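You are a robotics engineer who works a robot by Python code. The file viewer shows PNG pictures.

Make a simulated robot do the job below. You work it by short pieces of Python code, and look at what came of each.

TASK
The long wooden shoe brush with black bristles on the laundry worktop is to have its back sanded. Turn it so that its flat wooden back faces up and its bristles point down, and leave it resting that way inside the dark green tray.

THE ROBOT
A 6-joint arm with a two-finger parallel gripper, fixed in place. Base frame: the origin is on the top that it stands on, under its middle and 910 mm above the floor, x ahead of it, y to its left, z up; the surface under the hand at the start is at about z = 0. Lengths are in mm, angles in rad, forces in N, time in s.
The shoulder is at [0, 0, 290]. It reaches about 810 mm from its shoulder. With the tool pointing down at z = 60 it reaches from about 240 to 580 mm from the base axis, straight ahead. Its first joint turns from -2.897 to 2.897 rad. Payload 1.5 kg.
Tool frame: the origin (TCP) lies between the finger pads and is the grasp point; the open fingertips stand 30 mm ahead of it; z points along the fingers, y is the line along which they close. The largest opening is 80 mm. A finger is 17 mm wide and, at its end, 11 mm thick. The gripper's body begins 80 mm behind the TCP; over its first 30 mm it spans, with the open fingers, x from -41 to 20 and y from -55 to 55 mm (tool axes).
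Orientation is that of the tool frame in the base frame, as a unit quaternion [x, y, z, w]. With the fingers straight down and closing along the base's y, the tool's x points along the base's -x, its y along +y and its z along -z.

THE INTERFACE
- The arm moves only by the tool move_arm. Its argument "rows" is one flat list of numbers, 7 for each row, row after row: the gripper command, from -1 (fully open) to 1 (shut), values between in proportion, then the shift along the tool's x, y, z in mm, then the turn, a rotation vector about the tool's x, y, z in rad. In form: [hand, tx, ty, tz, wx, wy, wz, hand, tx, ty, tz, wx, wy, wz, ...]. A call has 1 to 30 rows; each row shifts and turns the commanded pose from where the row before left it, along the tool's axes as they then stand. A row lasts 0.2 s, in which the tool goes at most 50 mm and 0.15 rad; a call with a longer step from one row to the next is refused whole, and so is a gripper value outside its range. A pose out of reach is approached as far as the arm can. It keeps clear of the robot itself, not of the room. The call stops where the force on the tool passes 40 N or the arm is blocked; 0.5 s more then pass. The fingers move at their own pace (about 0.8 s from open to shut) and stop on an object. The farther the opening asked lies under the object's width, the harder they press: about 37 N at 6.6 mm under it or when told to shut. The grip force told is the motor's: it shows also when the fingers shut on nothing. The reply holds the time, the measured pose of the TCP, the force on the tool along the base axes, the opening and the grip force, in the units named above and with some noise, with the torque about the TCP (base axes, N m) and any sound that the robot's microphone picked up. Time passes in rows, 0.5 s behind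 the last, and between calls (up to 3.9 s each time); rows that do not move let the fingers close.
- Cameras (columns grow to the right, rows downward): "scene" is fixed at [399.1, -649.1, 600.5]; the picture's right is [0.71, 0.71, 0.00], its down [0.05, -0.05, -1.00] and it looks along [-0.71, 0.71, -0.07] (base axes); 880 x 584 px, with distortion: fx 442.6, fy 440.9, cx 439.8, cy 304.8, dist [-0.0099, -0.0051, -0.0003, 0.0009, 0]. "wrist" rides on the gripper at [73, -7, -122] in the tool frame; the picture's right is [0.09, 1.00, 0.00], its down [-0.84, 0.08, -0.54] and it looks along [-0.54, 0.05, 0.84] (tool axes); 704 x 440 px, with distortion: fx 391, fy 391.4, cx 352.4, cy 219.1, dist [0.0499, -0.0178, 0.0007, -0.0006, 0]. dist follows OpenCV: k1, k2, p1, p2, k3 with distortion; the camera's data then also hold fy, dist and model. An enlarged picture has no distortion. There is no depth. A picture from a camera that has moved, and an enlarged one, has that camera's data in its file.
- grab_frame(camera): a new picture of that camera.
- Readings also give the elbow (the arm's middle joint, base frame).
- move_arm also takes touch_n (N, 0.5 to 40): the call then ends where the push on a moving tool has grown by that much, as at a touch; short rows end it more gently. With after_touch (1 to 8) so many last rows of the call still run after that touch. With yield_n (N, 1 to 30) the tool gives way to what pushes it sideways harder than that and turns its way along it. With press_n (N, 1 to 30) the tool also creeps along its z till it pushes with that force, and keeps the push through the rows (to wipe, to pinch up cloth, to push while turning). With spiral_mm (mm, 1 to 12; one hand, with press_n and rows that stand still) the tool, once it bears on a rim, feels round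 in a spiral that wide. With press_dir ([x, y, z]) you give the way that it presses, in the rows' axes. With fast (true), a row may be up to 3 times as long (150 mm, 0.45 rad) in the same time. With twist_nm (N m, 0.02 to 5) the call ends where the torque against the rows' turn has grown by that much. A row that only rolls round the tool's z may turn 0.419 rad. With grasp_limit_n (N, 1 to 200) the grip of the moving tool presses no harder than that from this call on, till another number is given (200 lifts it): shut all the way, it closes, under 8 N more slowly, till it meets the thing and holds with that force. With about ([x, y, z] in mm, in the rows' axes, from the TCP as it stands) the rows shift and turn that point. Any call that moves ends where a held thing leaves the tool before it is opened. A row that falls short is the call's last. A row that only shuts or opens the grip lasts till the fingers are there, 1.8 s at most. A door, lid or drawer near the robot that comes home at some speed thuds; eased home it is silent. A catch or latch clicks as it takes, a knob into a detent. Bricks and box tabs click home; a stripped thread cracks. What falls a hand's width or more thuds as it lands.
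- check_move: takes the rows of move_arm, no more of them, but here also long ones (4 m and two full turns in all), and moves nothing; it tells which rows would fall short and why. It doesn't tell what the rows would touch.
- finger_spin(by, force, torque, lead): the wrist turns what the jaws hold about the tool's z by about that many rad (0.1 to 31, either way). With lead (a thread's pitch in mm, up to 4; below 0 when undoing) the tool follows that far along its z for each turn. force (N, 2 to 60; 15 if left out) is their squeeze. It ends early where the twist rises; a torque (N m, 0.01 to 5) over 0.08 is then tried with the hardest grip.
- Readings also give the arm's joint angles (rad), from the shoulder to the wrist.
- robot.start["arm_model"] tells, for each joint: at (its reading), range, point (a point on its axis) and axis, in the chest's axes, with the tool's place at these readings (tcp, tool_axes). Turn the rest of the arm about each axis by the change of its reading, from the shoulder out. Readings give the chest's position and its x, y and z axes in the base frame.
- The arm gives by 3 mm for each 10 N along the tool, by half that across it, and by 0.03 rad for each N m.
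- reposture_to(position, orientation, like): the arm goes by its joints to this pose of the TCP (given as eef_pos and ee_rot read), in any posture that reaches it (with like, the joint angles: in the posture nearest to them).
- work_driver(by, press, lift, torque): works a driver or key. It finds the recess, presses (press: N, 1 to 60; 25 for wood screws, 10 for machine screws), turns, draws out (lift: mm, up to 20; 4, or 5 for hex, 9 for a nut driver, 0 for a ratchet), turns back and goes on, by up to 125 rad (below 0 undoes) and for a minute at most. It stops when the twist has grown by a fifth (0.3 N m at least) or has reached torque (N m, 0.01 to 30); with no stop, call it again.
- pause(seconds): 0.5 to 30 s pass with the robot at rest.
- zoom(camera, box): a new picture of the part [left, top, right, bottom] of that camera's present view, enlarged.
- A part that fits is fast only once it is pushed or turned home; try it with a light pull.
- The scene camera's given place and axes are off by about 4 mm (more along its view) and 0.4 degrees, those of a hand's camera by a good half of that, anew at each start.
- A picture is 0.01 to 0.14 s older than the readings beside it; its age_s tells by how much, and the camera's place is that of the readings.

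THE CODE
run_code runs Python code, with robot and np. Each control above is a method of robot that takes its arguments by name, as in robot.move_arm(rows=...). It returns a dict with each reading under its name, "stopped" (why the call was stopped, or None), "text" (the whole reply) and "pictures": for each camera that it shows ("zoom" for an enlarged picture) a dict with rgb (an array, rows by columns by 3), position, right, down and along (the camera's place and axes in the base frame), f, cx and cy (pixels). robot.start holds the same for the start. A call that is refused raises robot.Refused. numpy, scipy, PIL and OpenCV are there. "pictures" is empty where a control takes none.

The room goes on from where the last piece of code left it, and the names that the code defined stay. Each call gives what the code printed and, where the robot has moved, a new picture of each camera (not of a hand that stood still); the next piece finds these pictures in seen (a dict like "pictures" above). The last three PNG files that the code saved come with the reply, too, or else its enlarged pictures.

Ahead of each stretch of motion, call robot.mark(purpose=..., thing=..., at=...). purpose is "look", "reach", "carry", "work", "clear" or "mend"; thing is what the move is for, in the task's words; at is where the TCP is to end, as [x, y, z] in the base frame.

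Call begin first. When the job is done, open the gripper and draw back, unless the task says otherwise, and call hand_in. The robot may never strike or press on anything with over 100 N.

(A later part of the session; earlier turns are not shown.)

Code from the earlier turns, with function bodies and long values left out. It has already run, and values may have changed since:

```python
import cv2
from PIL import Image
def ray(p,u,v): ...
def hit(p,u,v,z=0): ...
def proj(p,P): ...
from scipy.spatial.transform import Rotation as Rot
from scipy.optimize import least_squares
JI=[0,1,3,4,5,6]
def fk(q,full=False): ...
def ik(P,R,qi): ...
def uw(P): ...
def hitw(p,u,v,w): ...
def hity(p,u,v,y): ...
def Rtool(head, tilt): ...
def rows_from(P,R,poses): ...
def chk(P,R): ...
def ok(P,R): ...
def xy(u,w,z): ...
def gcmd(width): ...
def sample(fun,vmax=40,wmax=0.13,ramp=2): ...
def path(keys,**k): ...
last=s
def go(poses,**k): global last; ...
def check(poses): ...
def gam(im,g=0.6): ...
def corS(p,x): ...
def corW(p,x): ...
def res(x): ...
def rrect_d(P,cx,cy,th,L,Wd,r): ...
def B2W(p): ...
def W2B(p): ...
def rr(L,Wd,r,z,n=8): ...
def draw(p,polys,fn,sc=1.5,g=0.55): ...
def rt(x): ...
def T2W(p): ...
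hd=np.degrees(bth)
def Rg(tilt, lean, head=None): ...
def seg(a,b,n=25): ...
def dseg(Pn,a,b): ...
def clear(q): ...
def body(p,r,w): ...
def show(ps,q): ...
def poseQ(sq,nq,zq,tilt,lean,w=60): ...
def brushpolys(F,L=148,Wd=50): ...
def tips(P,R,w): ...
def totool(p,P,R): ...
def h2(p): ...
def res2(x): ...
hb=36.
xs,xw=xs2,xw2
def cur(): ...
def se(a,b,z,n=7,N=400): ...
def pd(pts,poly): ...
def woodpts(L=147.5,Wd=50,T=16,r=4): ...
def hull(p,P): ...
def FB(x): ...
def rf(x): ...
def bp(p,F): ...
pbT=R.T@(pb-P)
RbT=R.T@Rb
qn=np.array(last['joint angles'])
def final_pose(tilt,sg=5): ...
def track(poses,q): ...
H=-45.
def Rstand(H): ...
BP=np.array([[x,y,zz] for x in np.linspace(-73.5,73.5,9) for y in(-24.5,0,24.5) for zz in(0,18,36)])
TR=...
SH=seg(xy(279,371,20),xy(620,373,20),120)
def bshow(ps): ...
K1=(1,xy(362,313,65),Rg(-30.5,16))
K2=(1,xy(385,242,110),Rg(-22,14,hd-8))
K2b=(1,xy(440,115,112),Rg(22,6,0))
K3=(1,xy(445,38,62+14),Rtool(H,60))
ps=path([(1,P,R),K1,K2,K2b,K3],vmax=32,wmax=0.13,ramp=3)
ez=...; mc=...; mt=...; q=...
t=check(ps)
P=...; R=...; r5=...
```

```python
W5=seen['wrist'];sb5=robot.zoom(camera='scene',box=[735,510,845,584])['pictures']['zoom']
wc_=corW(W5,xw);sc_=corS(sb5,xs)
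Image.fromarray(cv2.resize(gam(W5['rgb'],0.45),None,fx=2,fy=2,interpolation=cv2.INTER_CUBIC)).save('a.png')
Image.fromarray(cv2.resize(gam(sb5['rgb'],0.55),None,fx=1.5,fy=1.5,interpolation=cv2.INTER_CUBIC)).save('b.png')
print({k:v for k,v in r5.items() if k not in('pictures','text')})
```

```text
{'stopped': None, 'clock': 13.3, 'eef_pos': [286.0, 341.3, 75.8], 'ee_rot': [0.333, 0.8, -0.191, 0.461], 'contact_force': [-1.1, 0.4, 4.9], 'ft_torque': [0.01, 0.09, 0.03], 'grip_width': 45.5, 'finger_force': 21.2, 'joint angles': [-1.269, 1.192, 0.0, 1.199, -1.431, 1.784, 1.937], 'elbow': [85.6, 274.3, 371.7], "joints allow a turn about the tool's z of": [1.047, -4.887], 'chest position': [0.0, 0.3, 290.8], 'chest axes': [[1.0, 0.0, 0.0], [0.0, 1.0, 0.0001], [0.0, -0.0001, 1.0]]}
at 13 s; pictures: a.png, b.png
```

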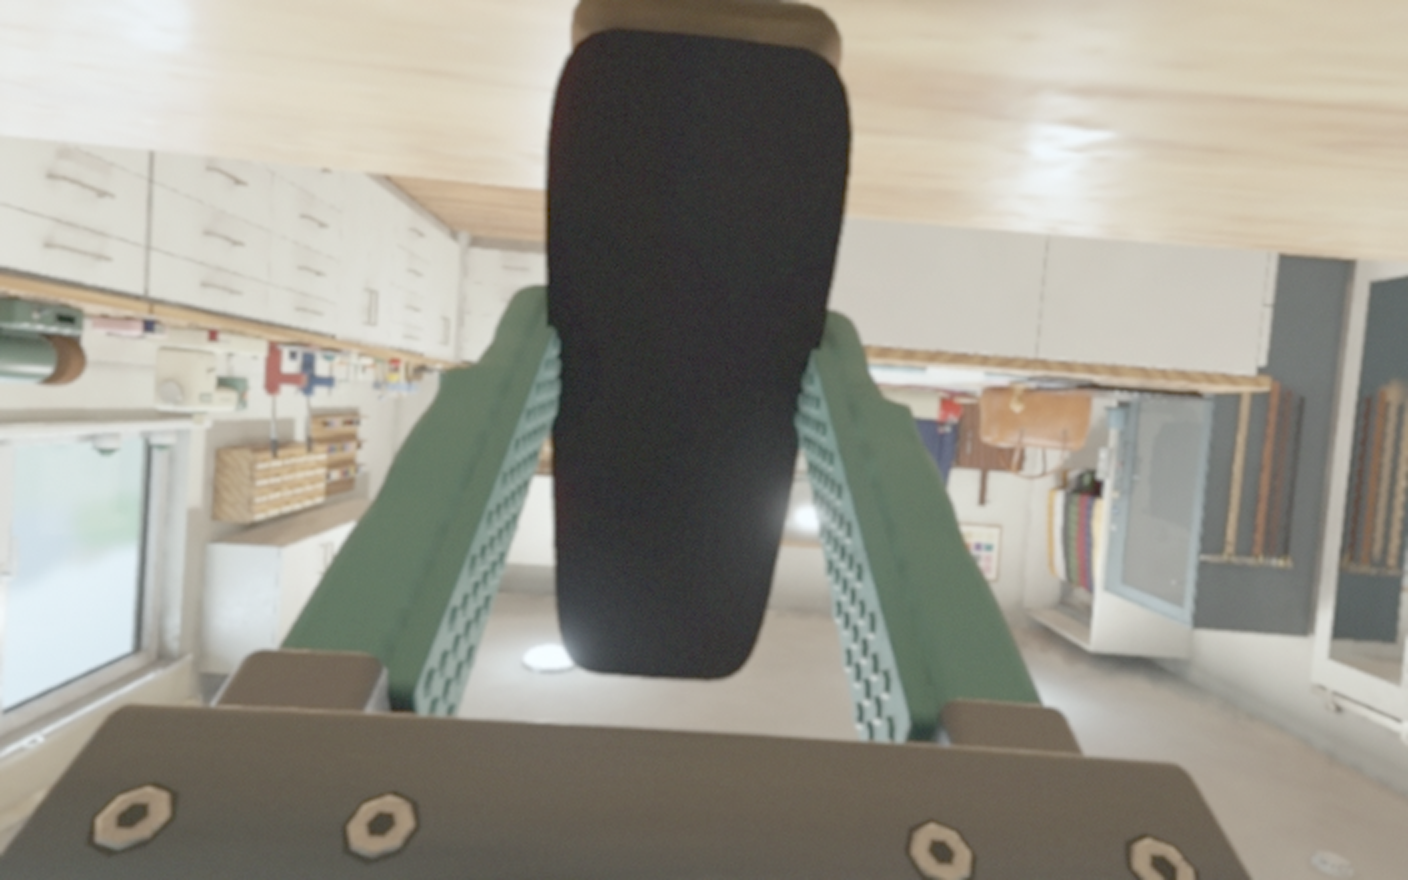

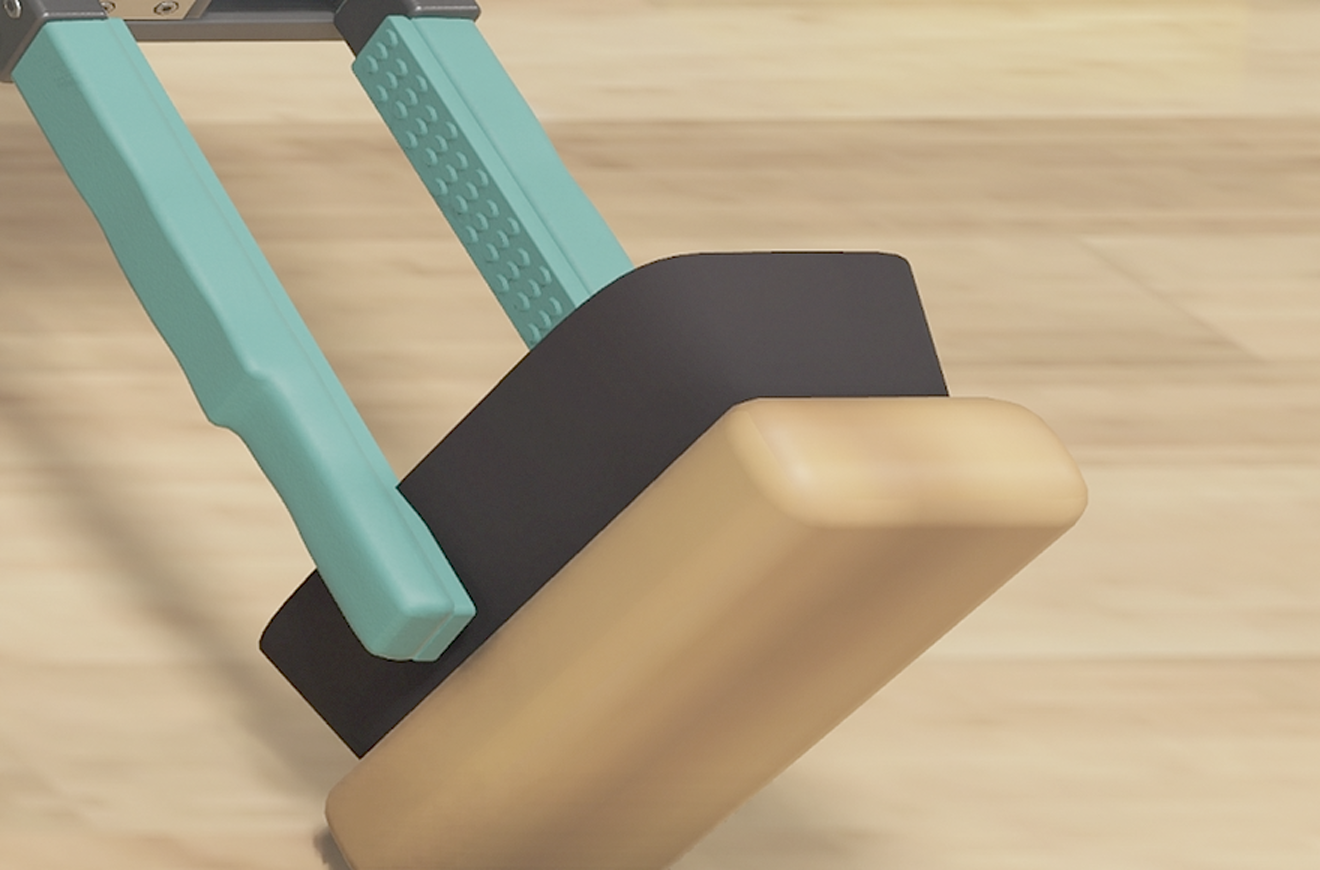

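```python
def dn(a,k): return (np.array(a,float)+.5)/k-.5
st=dn([(262,640),(290,597),(420,465),(500,380),(600,290),(680,255),(780,252),(870,251),(907,260)],1.5)
sw_=dn([(326,815),(345,773),(550,585),(720,420),(850,397),(990,398),(1086,495),(1070,530),(900,675),(700,845)],1.5)
wt=dn([(620,29),(700,35),(790,46),(551,140),(547,260),(555,560),(558,630),(620,675),(700,679),(765,600),(785,500),(835,260),(849,140)],2)
ww=dn([(572,35),(840,50)],2)
P,R=cur()
def fitpose(p0,R0_,terms,dims=(147,49)):
    WPx=woodpts(dims[0],dims[1]);TOPx=se(dims[0]/2,dims[1]/2,hb,6)
    def rf(x):
        Rb=R0_@Rot.from_rotvec(x[3:]).as_matrix();F=lambda Q:np.array(Q)@Rb.T+p0+x[:3];r=[]
        for cam,kind,px,sg in terms:
            if kind=='top': r+=list(pd(px,proj(cam,F(TOPx)))/sg)
            else: r+=list(pd(px,proj(cam,F(WPx))[hull(cam,F(WPx))])/sg)
        return np.array(r)
    f=least_squares(rf,np.zeros(6),x_scale=[1,1,1,.02,.02,.02]);print(f.fun)
    return p0+f.x[:3],R0_@Rot.from_rotvec(f.x[3:]).as_matrix()
WP=woodpts(147,49);TOP=se(73.5,24.5,hb,6)
pb,Rb=fitpose(P+R@[-5,0,48],R@np.diag([-1,1,-1.]),[(sc_,'top',st,5),(sc_,'wood',sw_,5),(wc_,'top',wt,2),(wc_,'wood',ww,2)])
F=lambda Q:np.array(Q)@Rb.T+pb
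draw(sc_,bp(sc_,F),'a.png');draw(wc_,bp(wc_,F),'b.png',sc=2)
pbT0,RbT0=pbT,RbT
pbT=R.T@(pb-P);RbT=R.T@Rb;print(pbT,RbT*100,Rb*100,'minz',F(WP)[:,2].min(),F(TOP)[:,2].min())
for t in([8.5,0,30],[-8.5,0,30],[0,0,0]):print(t,'now',RbT.T@(t-pbT),'before',RbT0.T@(t-pbT0))
print('foot',uw(F([-73.5,0,0])),uw(F([-73.5,0,36])),'TCP',uw(P))
```

```text
[-0.69 -0.94 -0.56 -0.8  -0.47 -0.04  0.25  0.21  0.15  0.68  0.47  1.49
  1.48  0.14  0.53  1.2  -0.68 -0.53 -0.29  0.    0.18  0.21  0.26  0.62
  0.1   0.89  1.04  0.73  0.52  0.34  0.92  0.67  0.91  1.74]
[-14.36  -0.44  49.4 ] [[-99.9   -0.31  -4.54]
 [ -0.28 100.    -0.6 ]
 [  4.54  -0.59 -99.89]] [[ 37.85  70.65 -59.8 ]
 [-38.62  70.77  59.16]
 [ 84.12   0.7   54.07]] minz 3.037334270151405 21.07001744942891
[8.5, 0, 30] now [-23.72   0.48  18.33] before [-33.88   0.67  14.35]
[-8.5, 0, 30] now [-6.74  0.53 19.11] before [-19.14   0.72   5.88]
[0, 0, 0] now [-16.59   0.68  48.69] before [-11.57  -0.76  36.09]
foot [443.99  28.95   1.65] [443.83  59.23  21.11] TCP [444.14  39.14  75.85]
at 13 s; pictures: a.png, b.png
```

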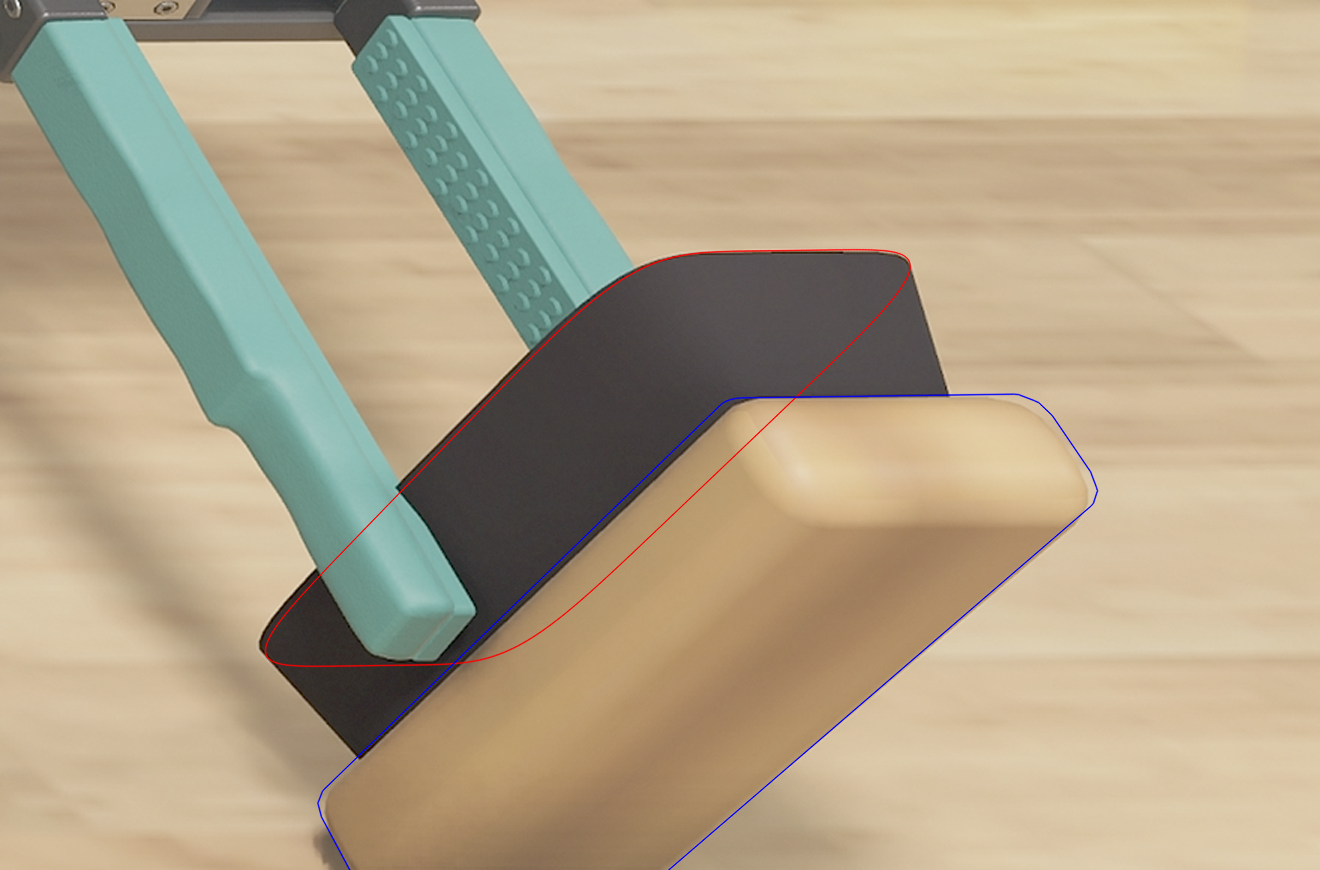

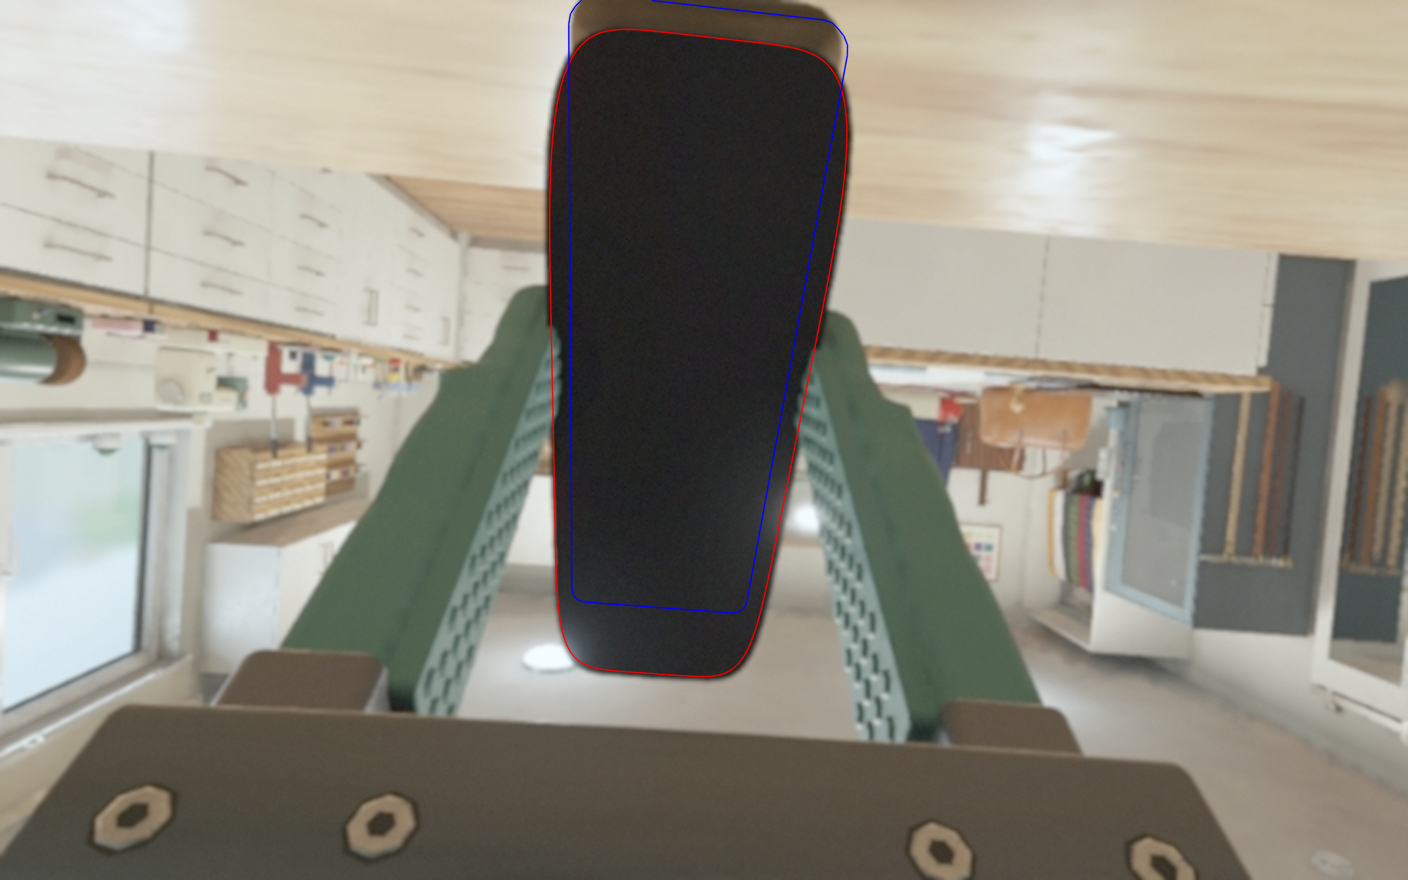

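```python
last=robot.pause(seconds=0.5);print(last['text'])
P,R=cur()
uax=np.array([1,1,0])/2**.5
foot=F([-70.5,0,3]);C0=F([-16,0,31]);cT=R.T@(C0-P)
lam0=np.degrees(np.arccos(Rb[2,0]));print(lam0,uw(foot),uw(C0),cT)
def right(a,b):
    # a: brush turned about its foot, b: tool turned (deg)
    Ra=Rot.from_rotvec(-uax*np.radians(a)).as_matrix();Rt=Rot.from_rotvec(-uax*np.radians(b)).as_matrix()@R
    return (1,foot+Ra@(C0-foot)-Rt@cT,Rt)
aa=np.linspace(0,lam0,12)[1:]
ps=[right(a,12*np.tanh(a/12)) for a in aa]
CAM=np.array([[92,-7,-148],[79,-7,-129],[73,-7,-165]])
for g,p,r in ps: print(uw(p),'pitch',np.degrees(np.arcsin(-r[2,2])).round(1),'cam',uw((p+CAM@r.T)[0]),(p+CAM@r.T)[:,2].min().round(1))
print((Rot.from_rotvec(-uax*np.radians(lam0)).as_matrix()@Rb)[:,0])
show(ps[-3:],np.array(last['joint angles']));print(check(ps))
print([uw(T2W([85,y,22])) for y in(-60,60)])
```

```text
clock: 13.8
eef_pos: [286.1, 341.2, 75.8]
ee_rot: [0.334, 0.8, -0.191, 0.46]
contact_force: [-0.9, 1.0, 4.3]
mean force: [-1.13, 0.66, 4.79]
ft_torque: [-0.01, 0.08, 0.0]
grip_width: 45.3
finger_force: 21.6
joint angles: [-1.267, 1.192, 0.0, 1.197, -1.429, 1.784, 1.937]
elbow: [85.6, 274.3, 371.7]
chest position: [0.0, 0.3, 290.8]
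chest axes: [[1.0, 0.0, 0.0], [0.0, 1.0, 0.0001], [0.0, -0.0001, 1.0]]
32.73442372279731 [443.96  29.85   5.79] [443.54  23.93  66.78] [ 0.34 -0.67 17.44]
[444.27  42.44  75.31] pitch 27.3 cam [438.08 216.19  61.5 ] 61.5
[444.27  45.98  74.67] pitch 24.7 cam [438.08 218.93  53.02] 53.0
[444.27  49.43  73.99] pitch 22.7 cam [438.08 221.48  46.11] 46.1
[444.27  52.78  73.29] pitch 21.1 cam [438.08 224.03  40.86] 40.9
[444.27  56.05  72.56] pitch 20.1 cam [438.08 226.68  37.  ] 37.0
[444.27  59.25  71.77] pitch 19.4 cam [438.08 229.44  34.16] 34.2
[444.27  62.39  70.88] pitch 19.0 cam [438.08 232.28  31.96] 32.0
[444.27  65.46  69.89] pitch 18.7 cam [438.08 235.17  30.14] 30.1
[444.27  68.48  68.76] pitch 18.5 cam [438.08 238.06  28.51] 28.5
[444.27  71.42  67.5 ] pitch 18.4 cam [438.08 240.93  26.93] 26.9
[444.27  74.29  66.1 ] pitch 18.3 cam [438.08 243.76  25.34] 25.3
[-0. -0.  1.]
[444.  68.  69.] [-1.35  1.41  0.91 -1.69  2.15  1.72] 0.0 el [254. 161. 309.] wr [445. 282. 140.] tipz 51 {'fore': 36}
[444.  71.  68.] [-1.35  1.42  0.89 -1.7   2.16  1.71] 0.0 el [254. 162. 305.] wr [445. 285. 139.] tipz 50 {'fore': 36}
[444.  74.  66.] [-1.36  1.43  0.87 -1.7   2.18  1.7 ] 0.0 el [253. 164. 301.] wr [445. 288. 137.] tipz 49 {'fore': 35}
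every row is in reach
[array([346.77, 124.71,  22.  ]), array([399.34, 232.58,  22.  ])]
at 14 s; pictures: scene, wrist
```

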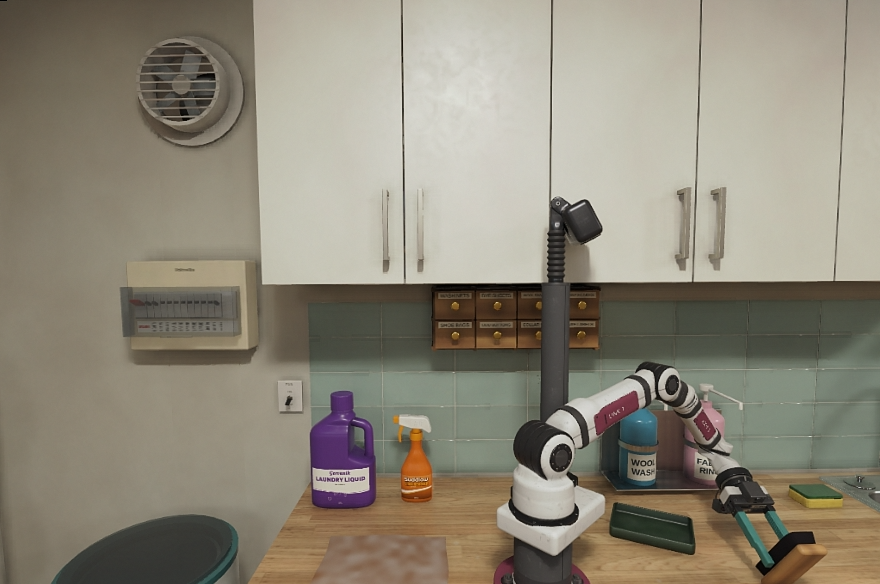

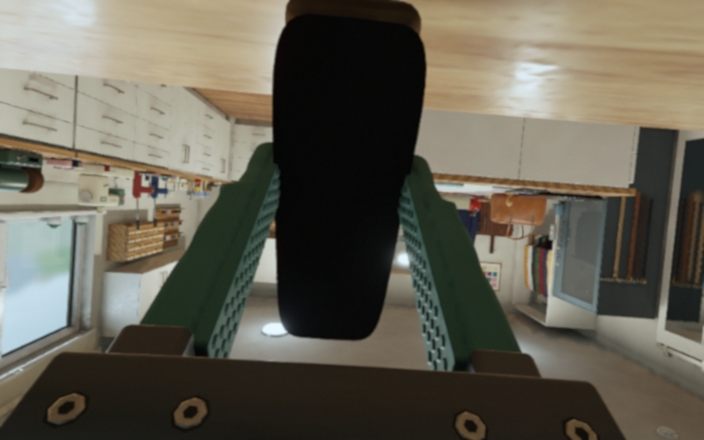

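```python
robot.mark(purpose='mend',thing='shoe brush',at=[float(v) for v in ps[-1][1]])
r6=go(ps+[ps[-1]]*2,press_n=7,press_dir=[0.9,0,0.43])
sb6=robot.zoom(camera='scene',box=[715,490,845,584])['pictures']['zoom']
Ra=Rot.from_rotvec(-uax*np.radians(lam0)).as_matrix();pb6=foot+Ra@(pb-foot);Rb6=Ra@Rb
F6=lambda Q:np.array(Q)@Rb6.T+pb6
sc_=corS(sb6,xs);draw(sc_,bp(sc_,F6),'a.png')
W6=robot.grab_frame(camera='wrist')['pictures']['wrist'];wc_=corW(W6,xw);draw(wc_,bp(wc_,F6),'b.png',sc=2)
```

```text
clock: 16.6
eef_pos: [261.1, 366.2, 66.6]
ee_rot: [0.31, 0.745, -0.225, 0.546]
contact_force: [0.9, -1.2, 6.2]
mean force: [0.96, -1.03, 5.33]
ft_torque: [-0.26, -0.21, 0.0]
grip_width: 45.6
finger_force: 21.8
joint angles: [-1.361, 1.433, 0.0, 0.873, -1.716, 2.182, 1.695]
elbow: [62.0, 296.0, 301.3]
joints allow a turn about the tool's z of: [1.222, -4.712]
chest position: [0.0, 0.3, 290.8]
chest axes: [[1.0, 0.0, 0.0001], [0.0, 1.0, 0.0001], [-0.0001, -0.0001, 1.0]]
at 17 s; pictures: scene, wrist, a.png, b.png
```

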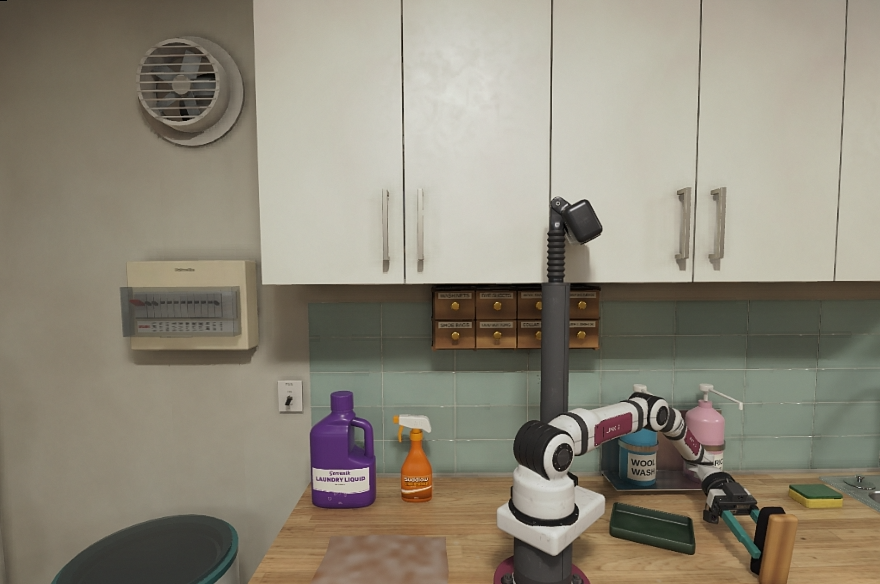

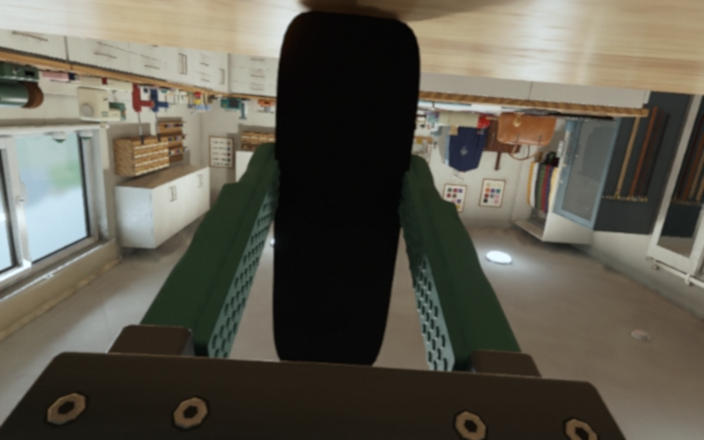

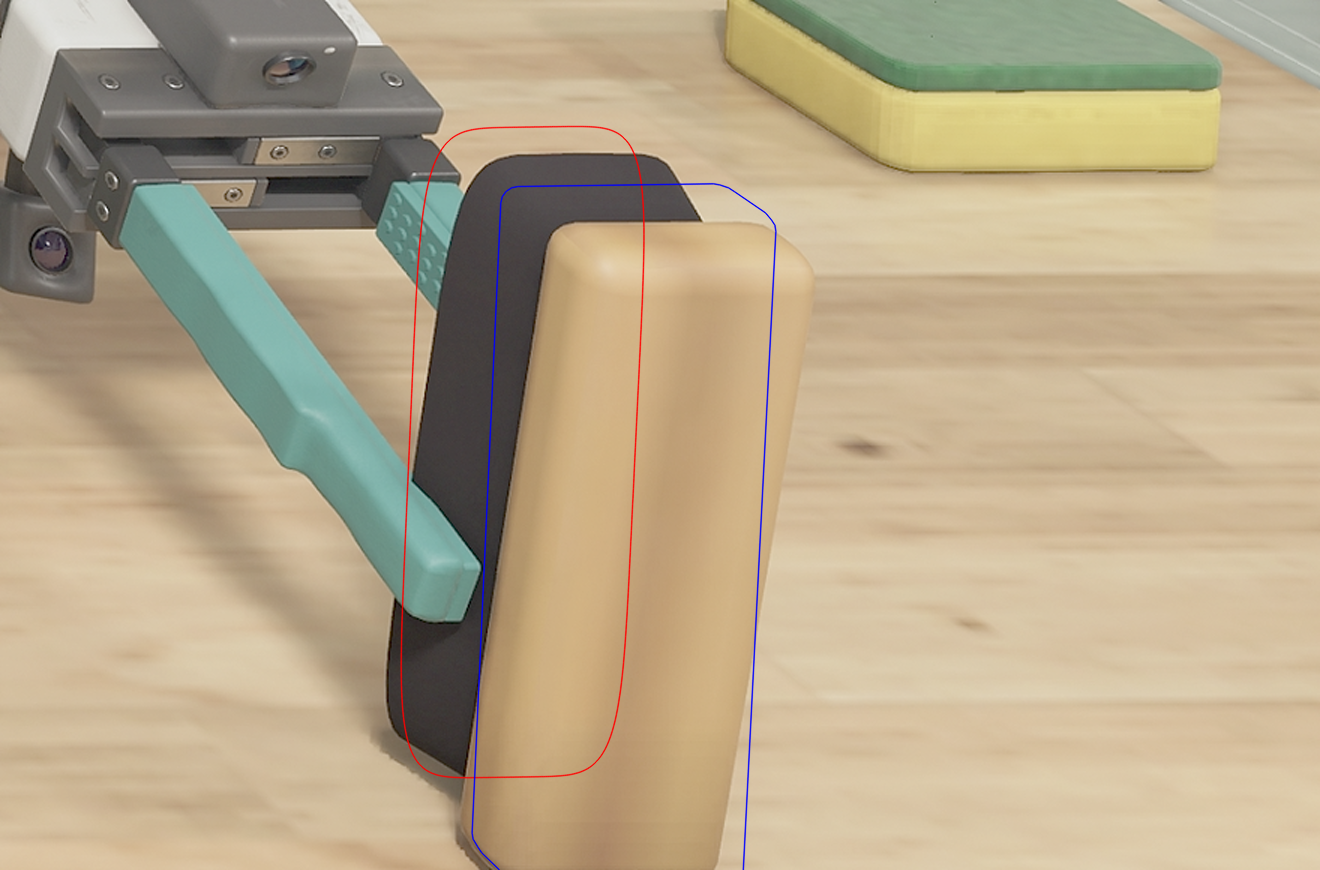

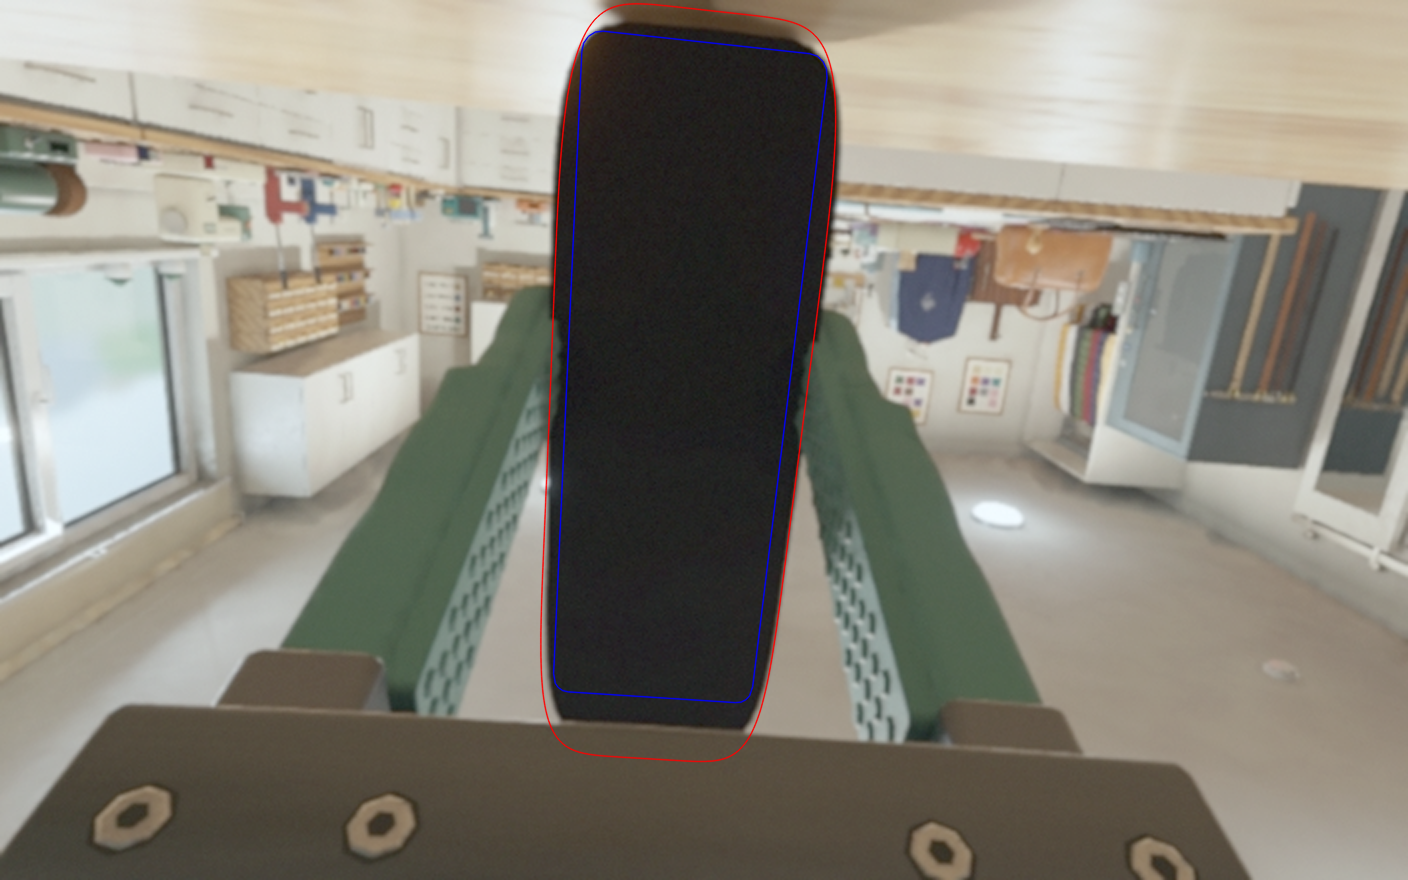

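```python
st=dn([(388,690),(397,600),(420,430),(440,295),(465,195),(520,155),(600,153),(655,156)],1.5)
sw_=dn([(462,800),(500,550),(544,260),(600,222),(740,222),(813,285),(770,560),(720,850)],1.5)
wt=dn([(630,23),(700,27),(790,38),(561,130),(553,270),(546,560),(550,690),(760,680),(785,540),(828,260),(838,130)],2)
P,R=cur()
pb6,Rb6=fitpose(pb6,Rb6,[(sc_,'top',st,5),(sc_,'wood',sw_,5),(wc_,'top',wt,2)])
draw(sc_,bp(sc_,F6),'a.png');draw(wc_,bp(wc_,F6),'b.png',sc=2)
pbT=R.T@(pb6-P);RbT=R.T@Rb6;print(pbT,'axis',uw(Rb6[:,0])*57.3,'minz',F6(WP)[:,2].min(),F6(TOP)[:,2].min())
for t in([8.5,0,30],[-8.5,0,30],cT):print(t,'now',RbT.T@(t-pbT))
print('foot',uw(F6([-73.5,0,0])),uw(F6([-73.5,0,36])),'TCP',uw(P))
```

```text
[-0.28 -0.11 -0.46 -0.59 -0.41  0.7   1.04  0.93  0.61  0.39  0.13  0.05
  0.88  0.72  0.02 -0.12 -0.74 -0.22  0.02  0.19  0.24  0.09  0.45  0.95
  0.77  0.4  -0.3 ]
[-22.32   0.74  44.95] axis [-0.68 -7.76 56.77] minz 2.2209450262546255 6.763641185212862
[8.5, 0, 30] now [-27.81  -0.18  20.01]
[-8.5, 0, 30] now [-11.06  -0.16  17.1 ]
[ 0.34 -0.67 17.44] now [-17.62  -0.33  31.01]
foot [445.47  34.34   2.03] [444.05  69.99   6.89] TCP [443.93  73.98  67.16]
at 17 s; pictures: a.png, b.png
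```

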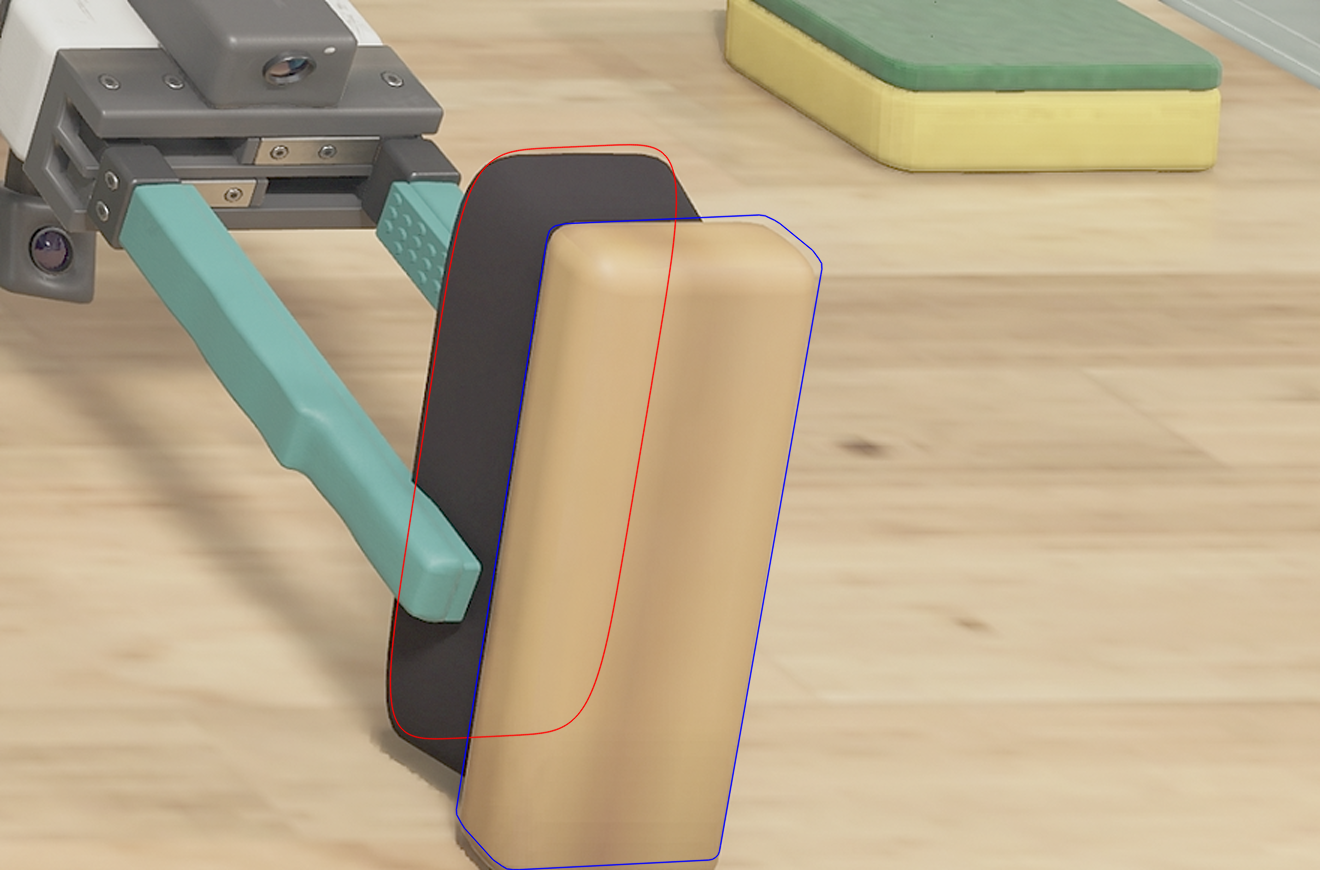

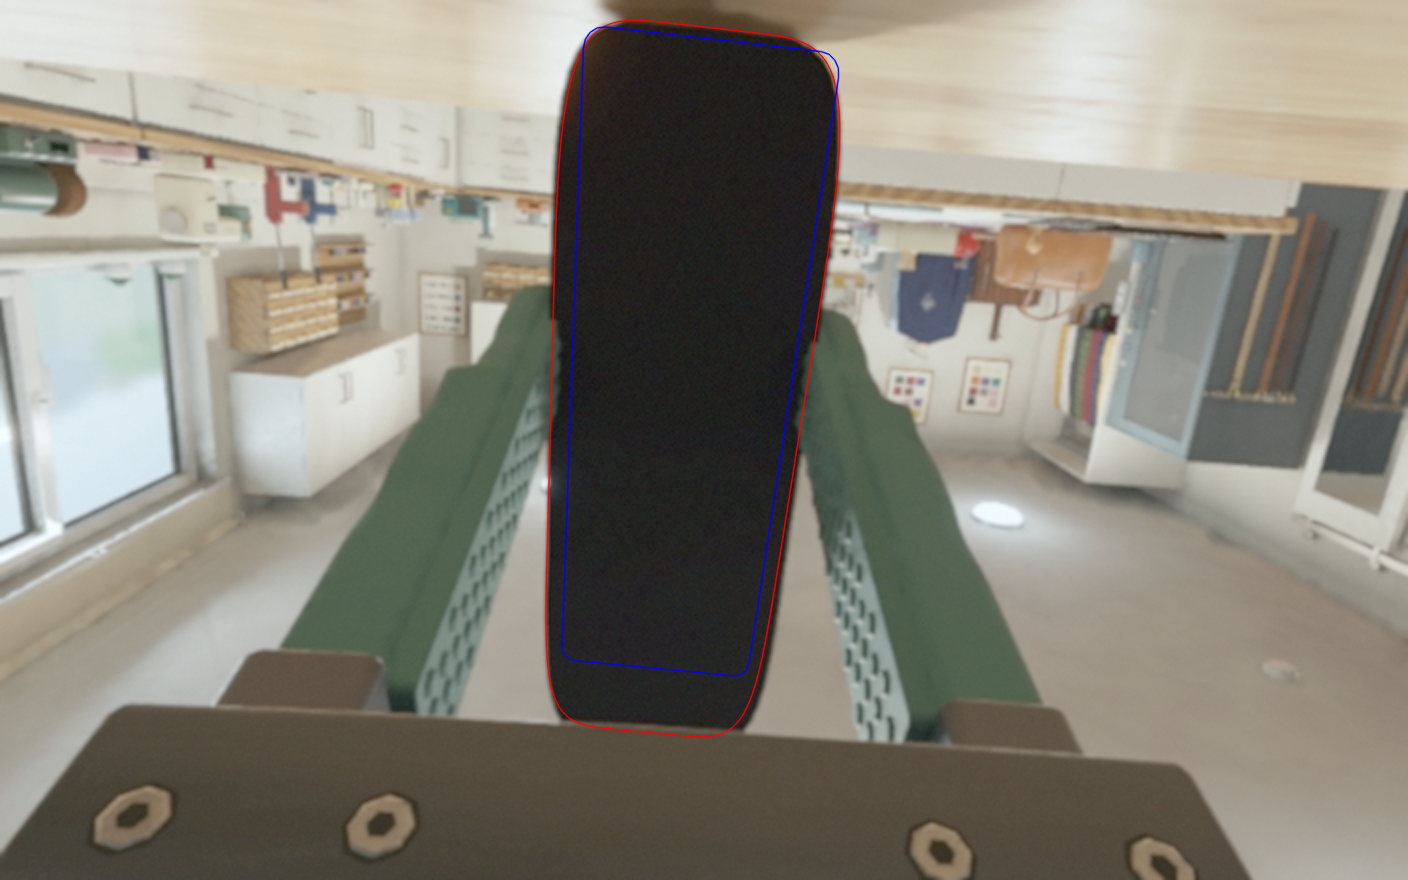

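```python
P,R=cur()
ps=[(1,P+xy(0,9*t,-3.6*t),R) for t in np.linspace(0,1,6)[1:]]
show(ps[-1:],np.array(last['joint angles']));t=check(ps);print(t)
if 'every row' in t:
    robot.mark(purpose='mend',thing='shoe brush',at=[float(v) for v in ps[-1][1]])
    r7=go(ps+[ps[-1]]*2,press_n=10,press_dir=[0.95,0,0.31])
    sb7=robot.zoom(camera='scene',box=[715,490,845,584])['pictures']['zoom']
    Rb7=Rstand(-45);pb7=xy(444.5,36,74.5)
    F7=lambda Q:np.array(Q)@Rb7.T+pb7
    sc_=corS(sb7,xs);draw(sc_,bp(sc_,F7),'a.png')
    W7=robot.grab_frame(camera='wrist')['pictures']['wrist'];wc_=corW(W7,xw);draw(wc_,bp(wc_,F7),'b.png',sc=2)
```

```text
[444.  83.  64.] [-1.38  1.47  0.8  -1.74  2.23  1.65] 0.0 el [250. 168. 290.] wr [444. 297. 132.] tipz 46 {'fore': 34}
every row is in reach
clock: 18.4
eef_pos: [256.6, 372.9, 63.4]
ee_rot: [0.31, 0.746, -0.224, 0.546]
contact_force: [-0.2, 0.5, 11.2]
mean force: [0.94, -0.7, 8.03]
ft_torque: [-0.3, -0.26, 0.0]
grip_width: 45.6
finger_force: 22.1
joint angles: [-1.375, 1.471, 0.0, 0.806, -1.738, 2.227, 1.648]
elbow: [57.9, 298.1, 288.3]
joints allow a turn about the tool's z of: [1.222, -4.538]
chest position: [0.0, 0.3, 290.8]
chest axes: [[1.0, 0.0, 0.0001], [0.0, 1.0, 0.0001], [-0.0001, -0.0001, 1.0]]
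at 18 s; pictures: scene, wrist, a.png, b.png
```

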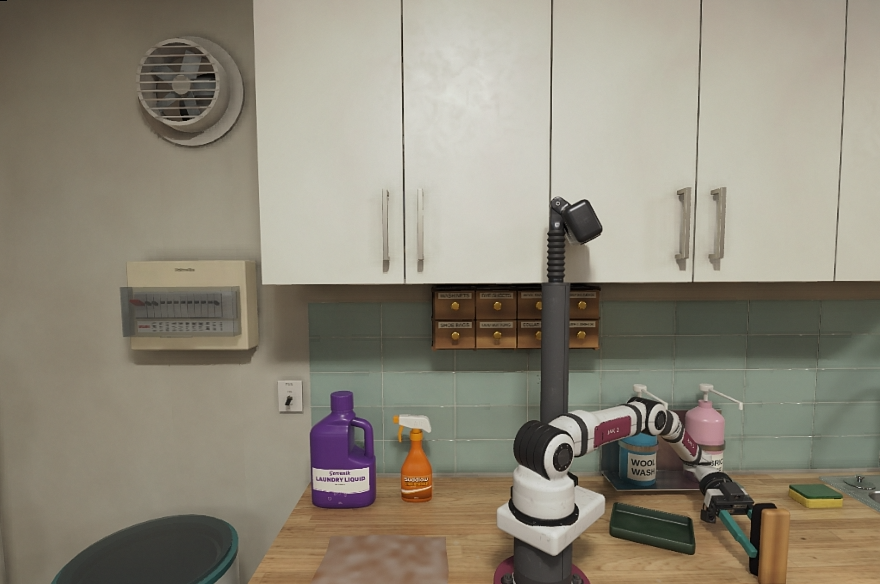

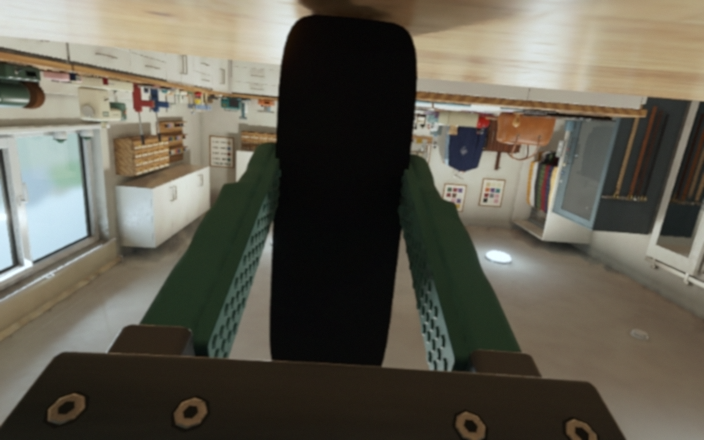

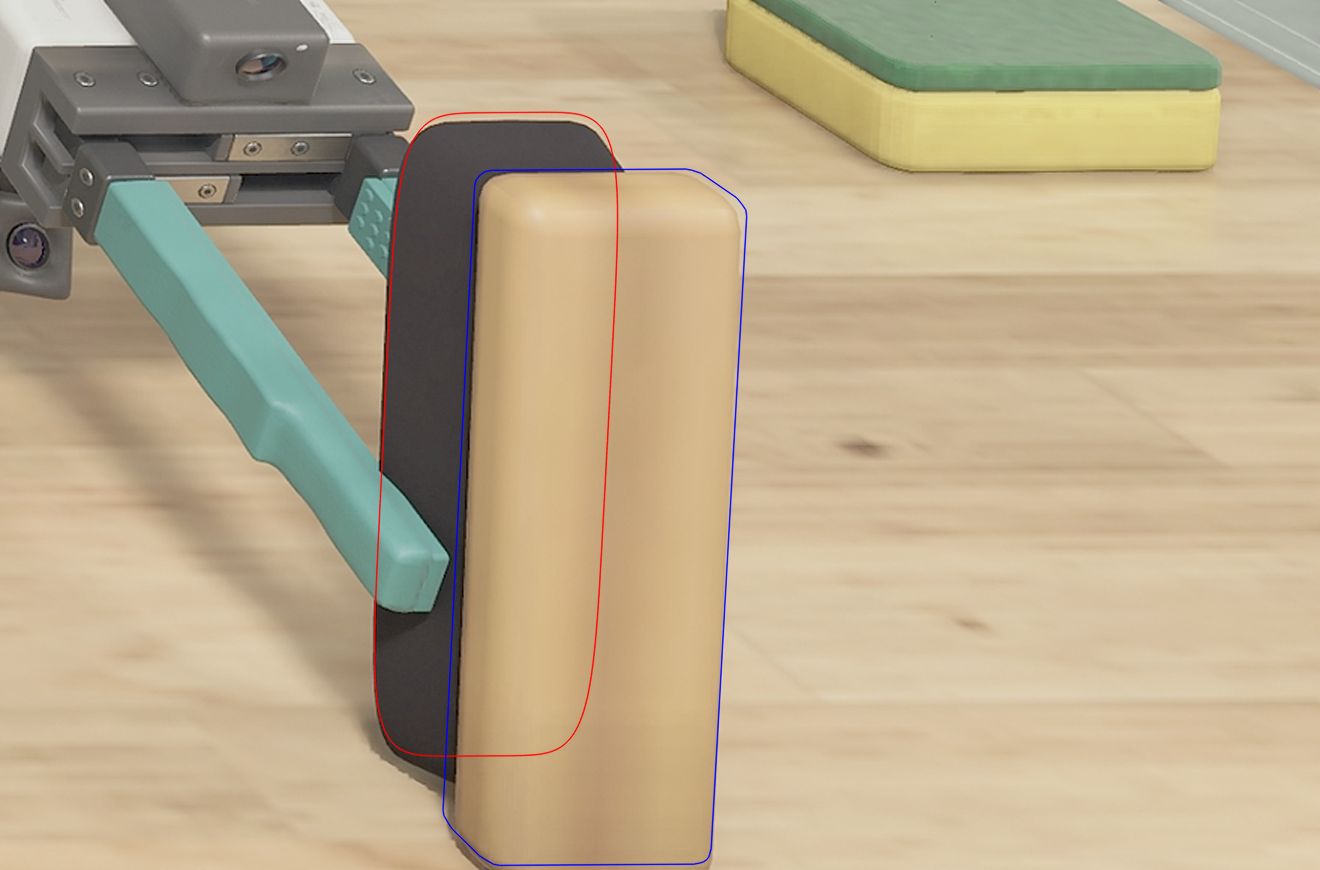

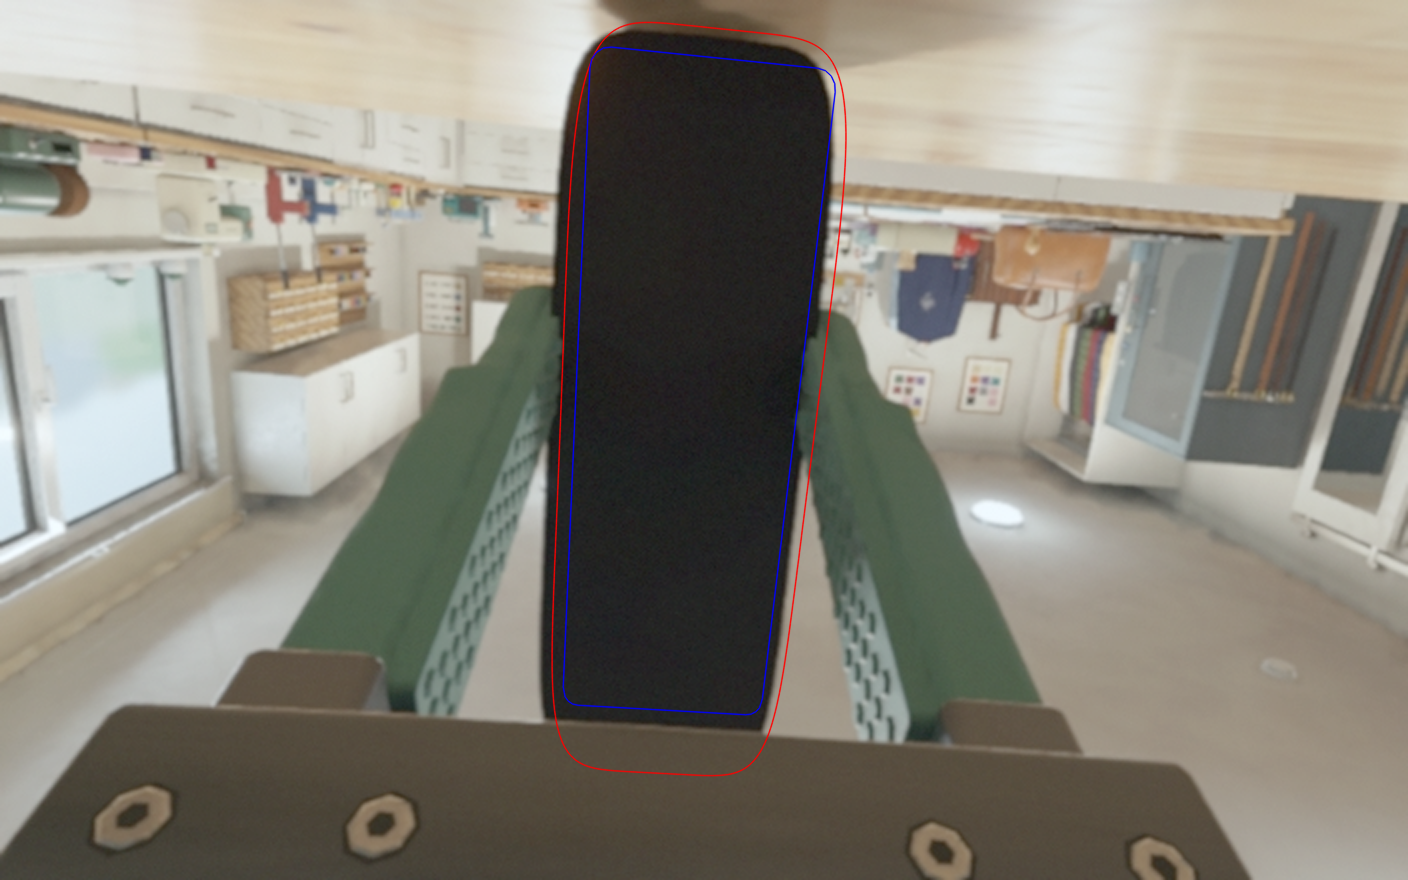

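```python
P,R=cur();P7,R7=P,R
def cop(r):
    f=uw(r['mean force']);f1=uw(r['contact_force']);tq=np.array(r['ft_torque'])@uax;p=uw(cur()[0])
    # torque = rw*Fz + h*Fw + weight part
    rw=(tq*1000-p[2]*f[1]-0.9*(p[1]-51))/(f[2]+0.9)
    print('F',f,f1,'tq',round(tq,3),'TCP',p,'CoP w',round(p[1]+rw,1))
cop(r7)
piv=xy(444.5,51,0)
def rock(a,dz=0):
    Ra=Rot.from_rotvec(-uax*np.radians(a)).as_matrix();return (1,piv+Ra@(P-piv)+[0,0,dz],Ra@R)
ps=[rock(2*t,0.4*t) for t in(1/3,2/3,1)]
robot.mark(purpose='mend',thing='shoe brush',at=[float(v) for v in ps[-1][1]])
r8=go(ps+[ps[-1]]*3);cop(r8)
sb8=robot.zoom(camera='scene',box=[715,490,845,584])['pictures']['zoom'];sc_=corS(sb8,xs);draw(sc_,bp(sc_,F7),'a.png')
wz8=robot.zoom(camera='wrist',box=[270,0,430,100])['pictures']['zoom'];Image.fromarray(gam(wz8['rgb'],0.5)).save('b.png')
```

```text
F [ 0.17 -1.16  8.03] [ 0.21  0.49 11.2 ] tq -0.396 TCP [444.54  82.35  63.35] CoP w 43.1
clock: 19.7
eef_pos: [255.6, 373.8, 61.8]
ee_rot: [0.308, 0.736, -0.231, 0.557]
contact_force: [-0.8, 0.6, 8.7]
mean force: [-1.03, -0.66, 8.44]
ft_torque: [-0.27, -0.08, -0.06]
grip_width: 45.1
finger_force: 21.7
joint angles: [-1.381, 1.515, 0.0, 0.74, -1.803, 2.299, 1.581]
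elbow: [56.6, 295.8, 281.5]
joints allow a turn about the tool's z of: [1.396, -4.538]
chest position: [0.0, 0.3, 290.8]
chest axes: [[1.0, 0.0, 0.0001], [0.0, 1.0, 0.0001], [-0.0001, -0.0001, 1.0]]
F [-1.2   0.26  8.44] [-0.14  0.99  8.7 ] tq -0.247 TCP [444.53  84.21  61.91] CoP w 52.8
at 20 s; pictures: scene, wrist, a.png, b.png
```

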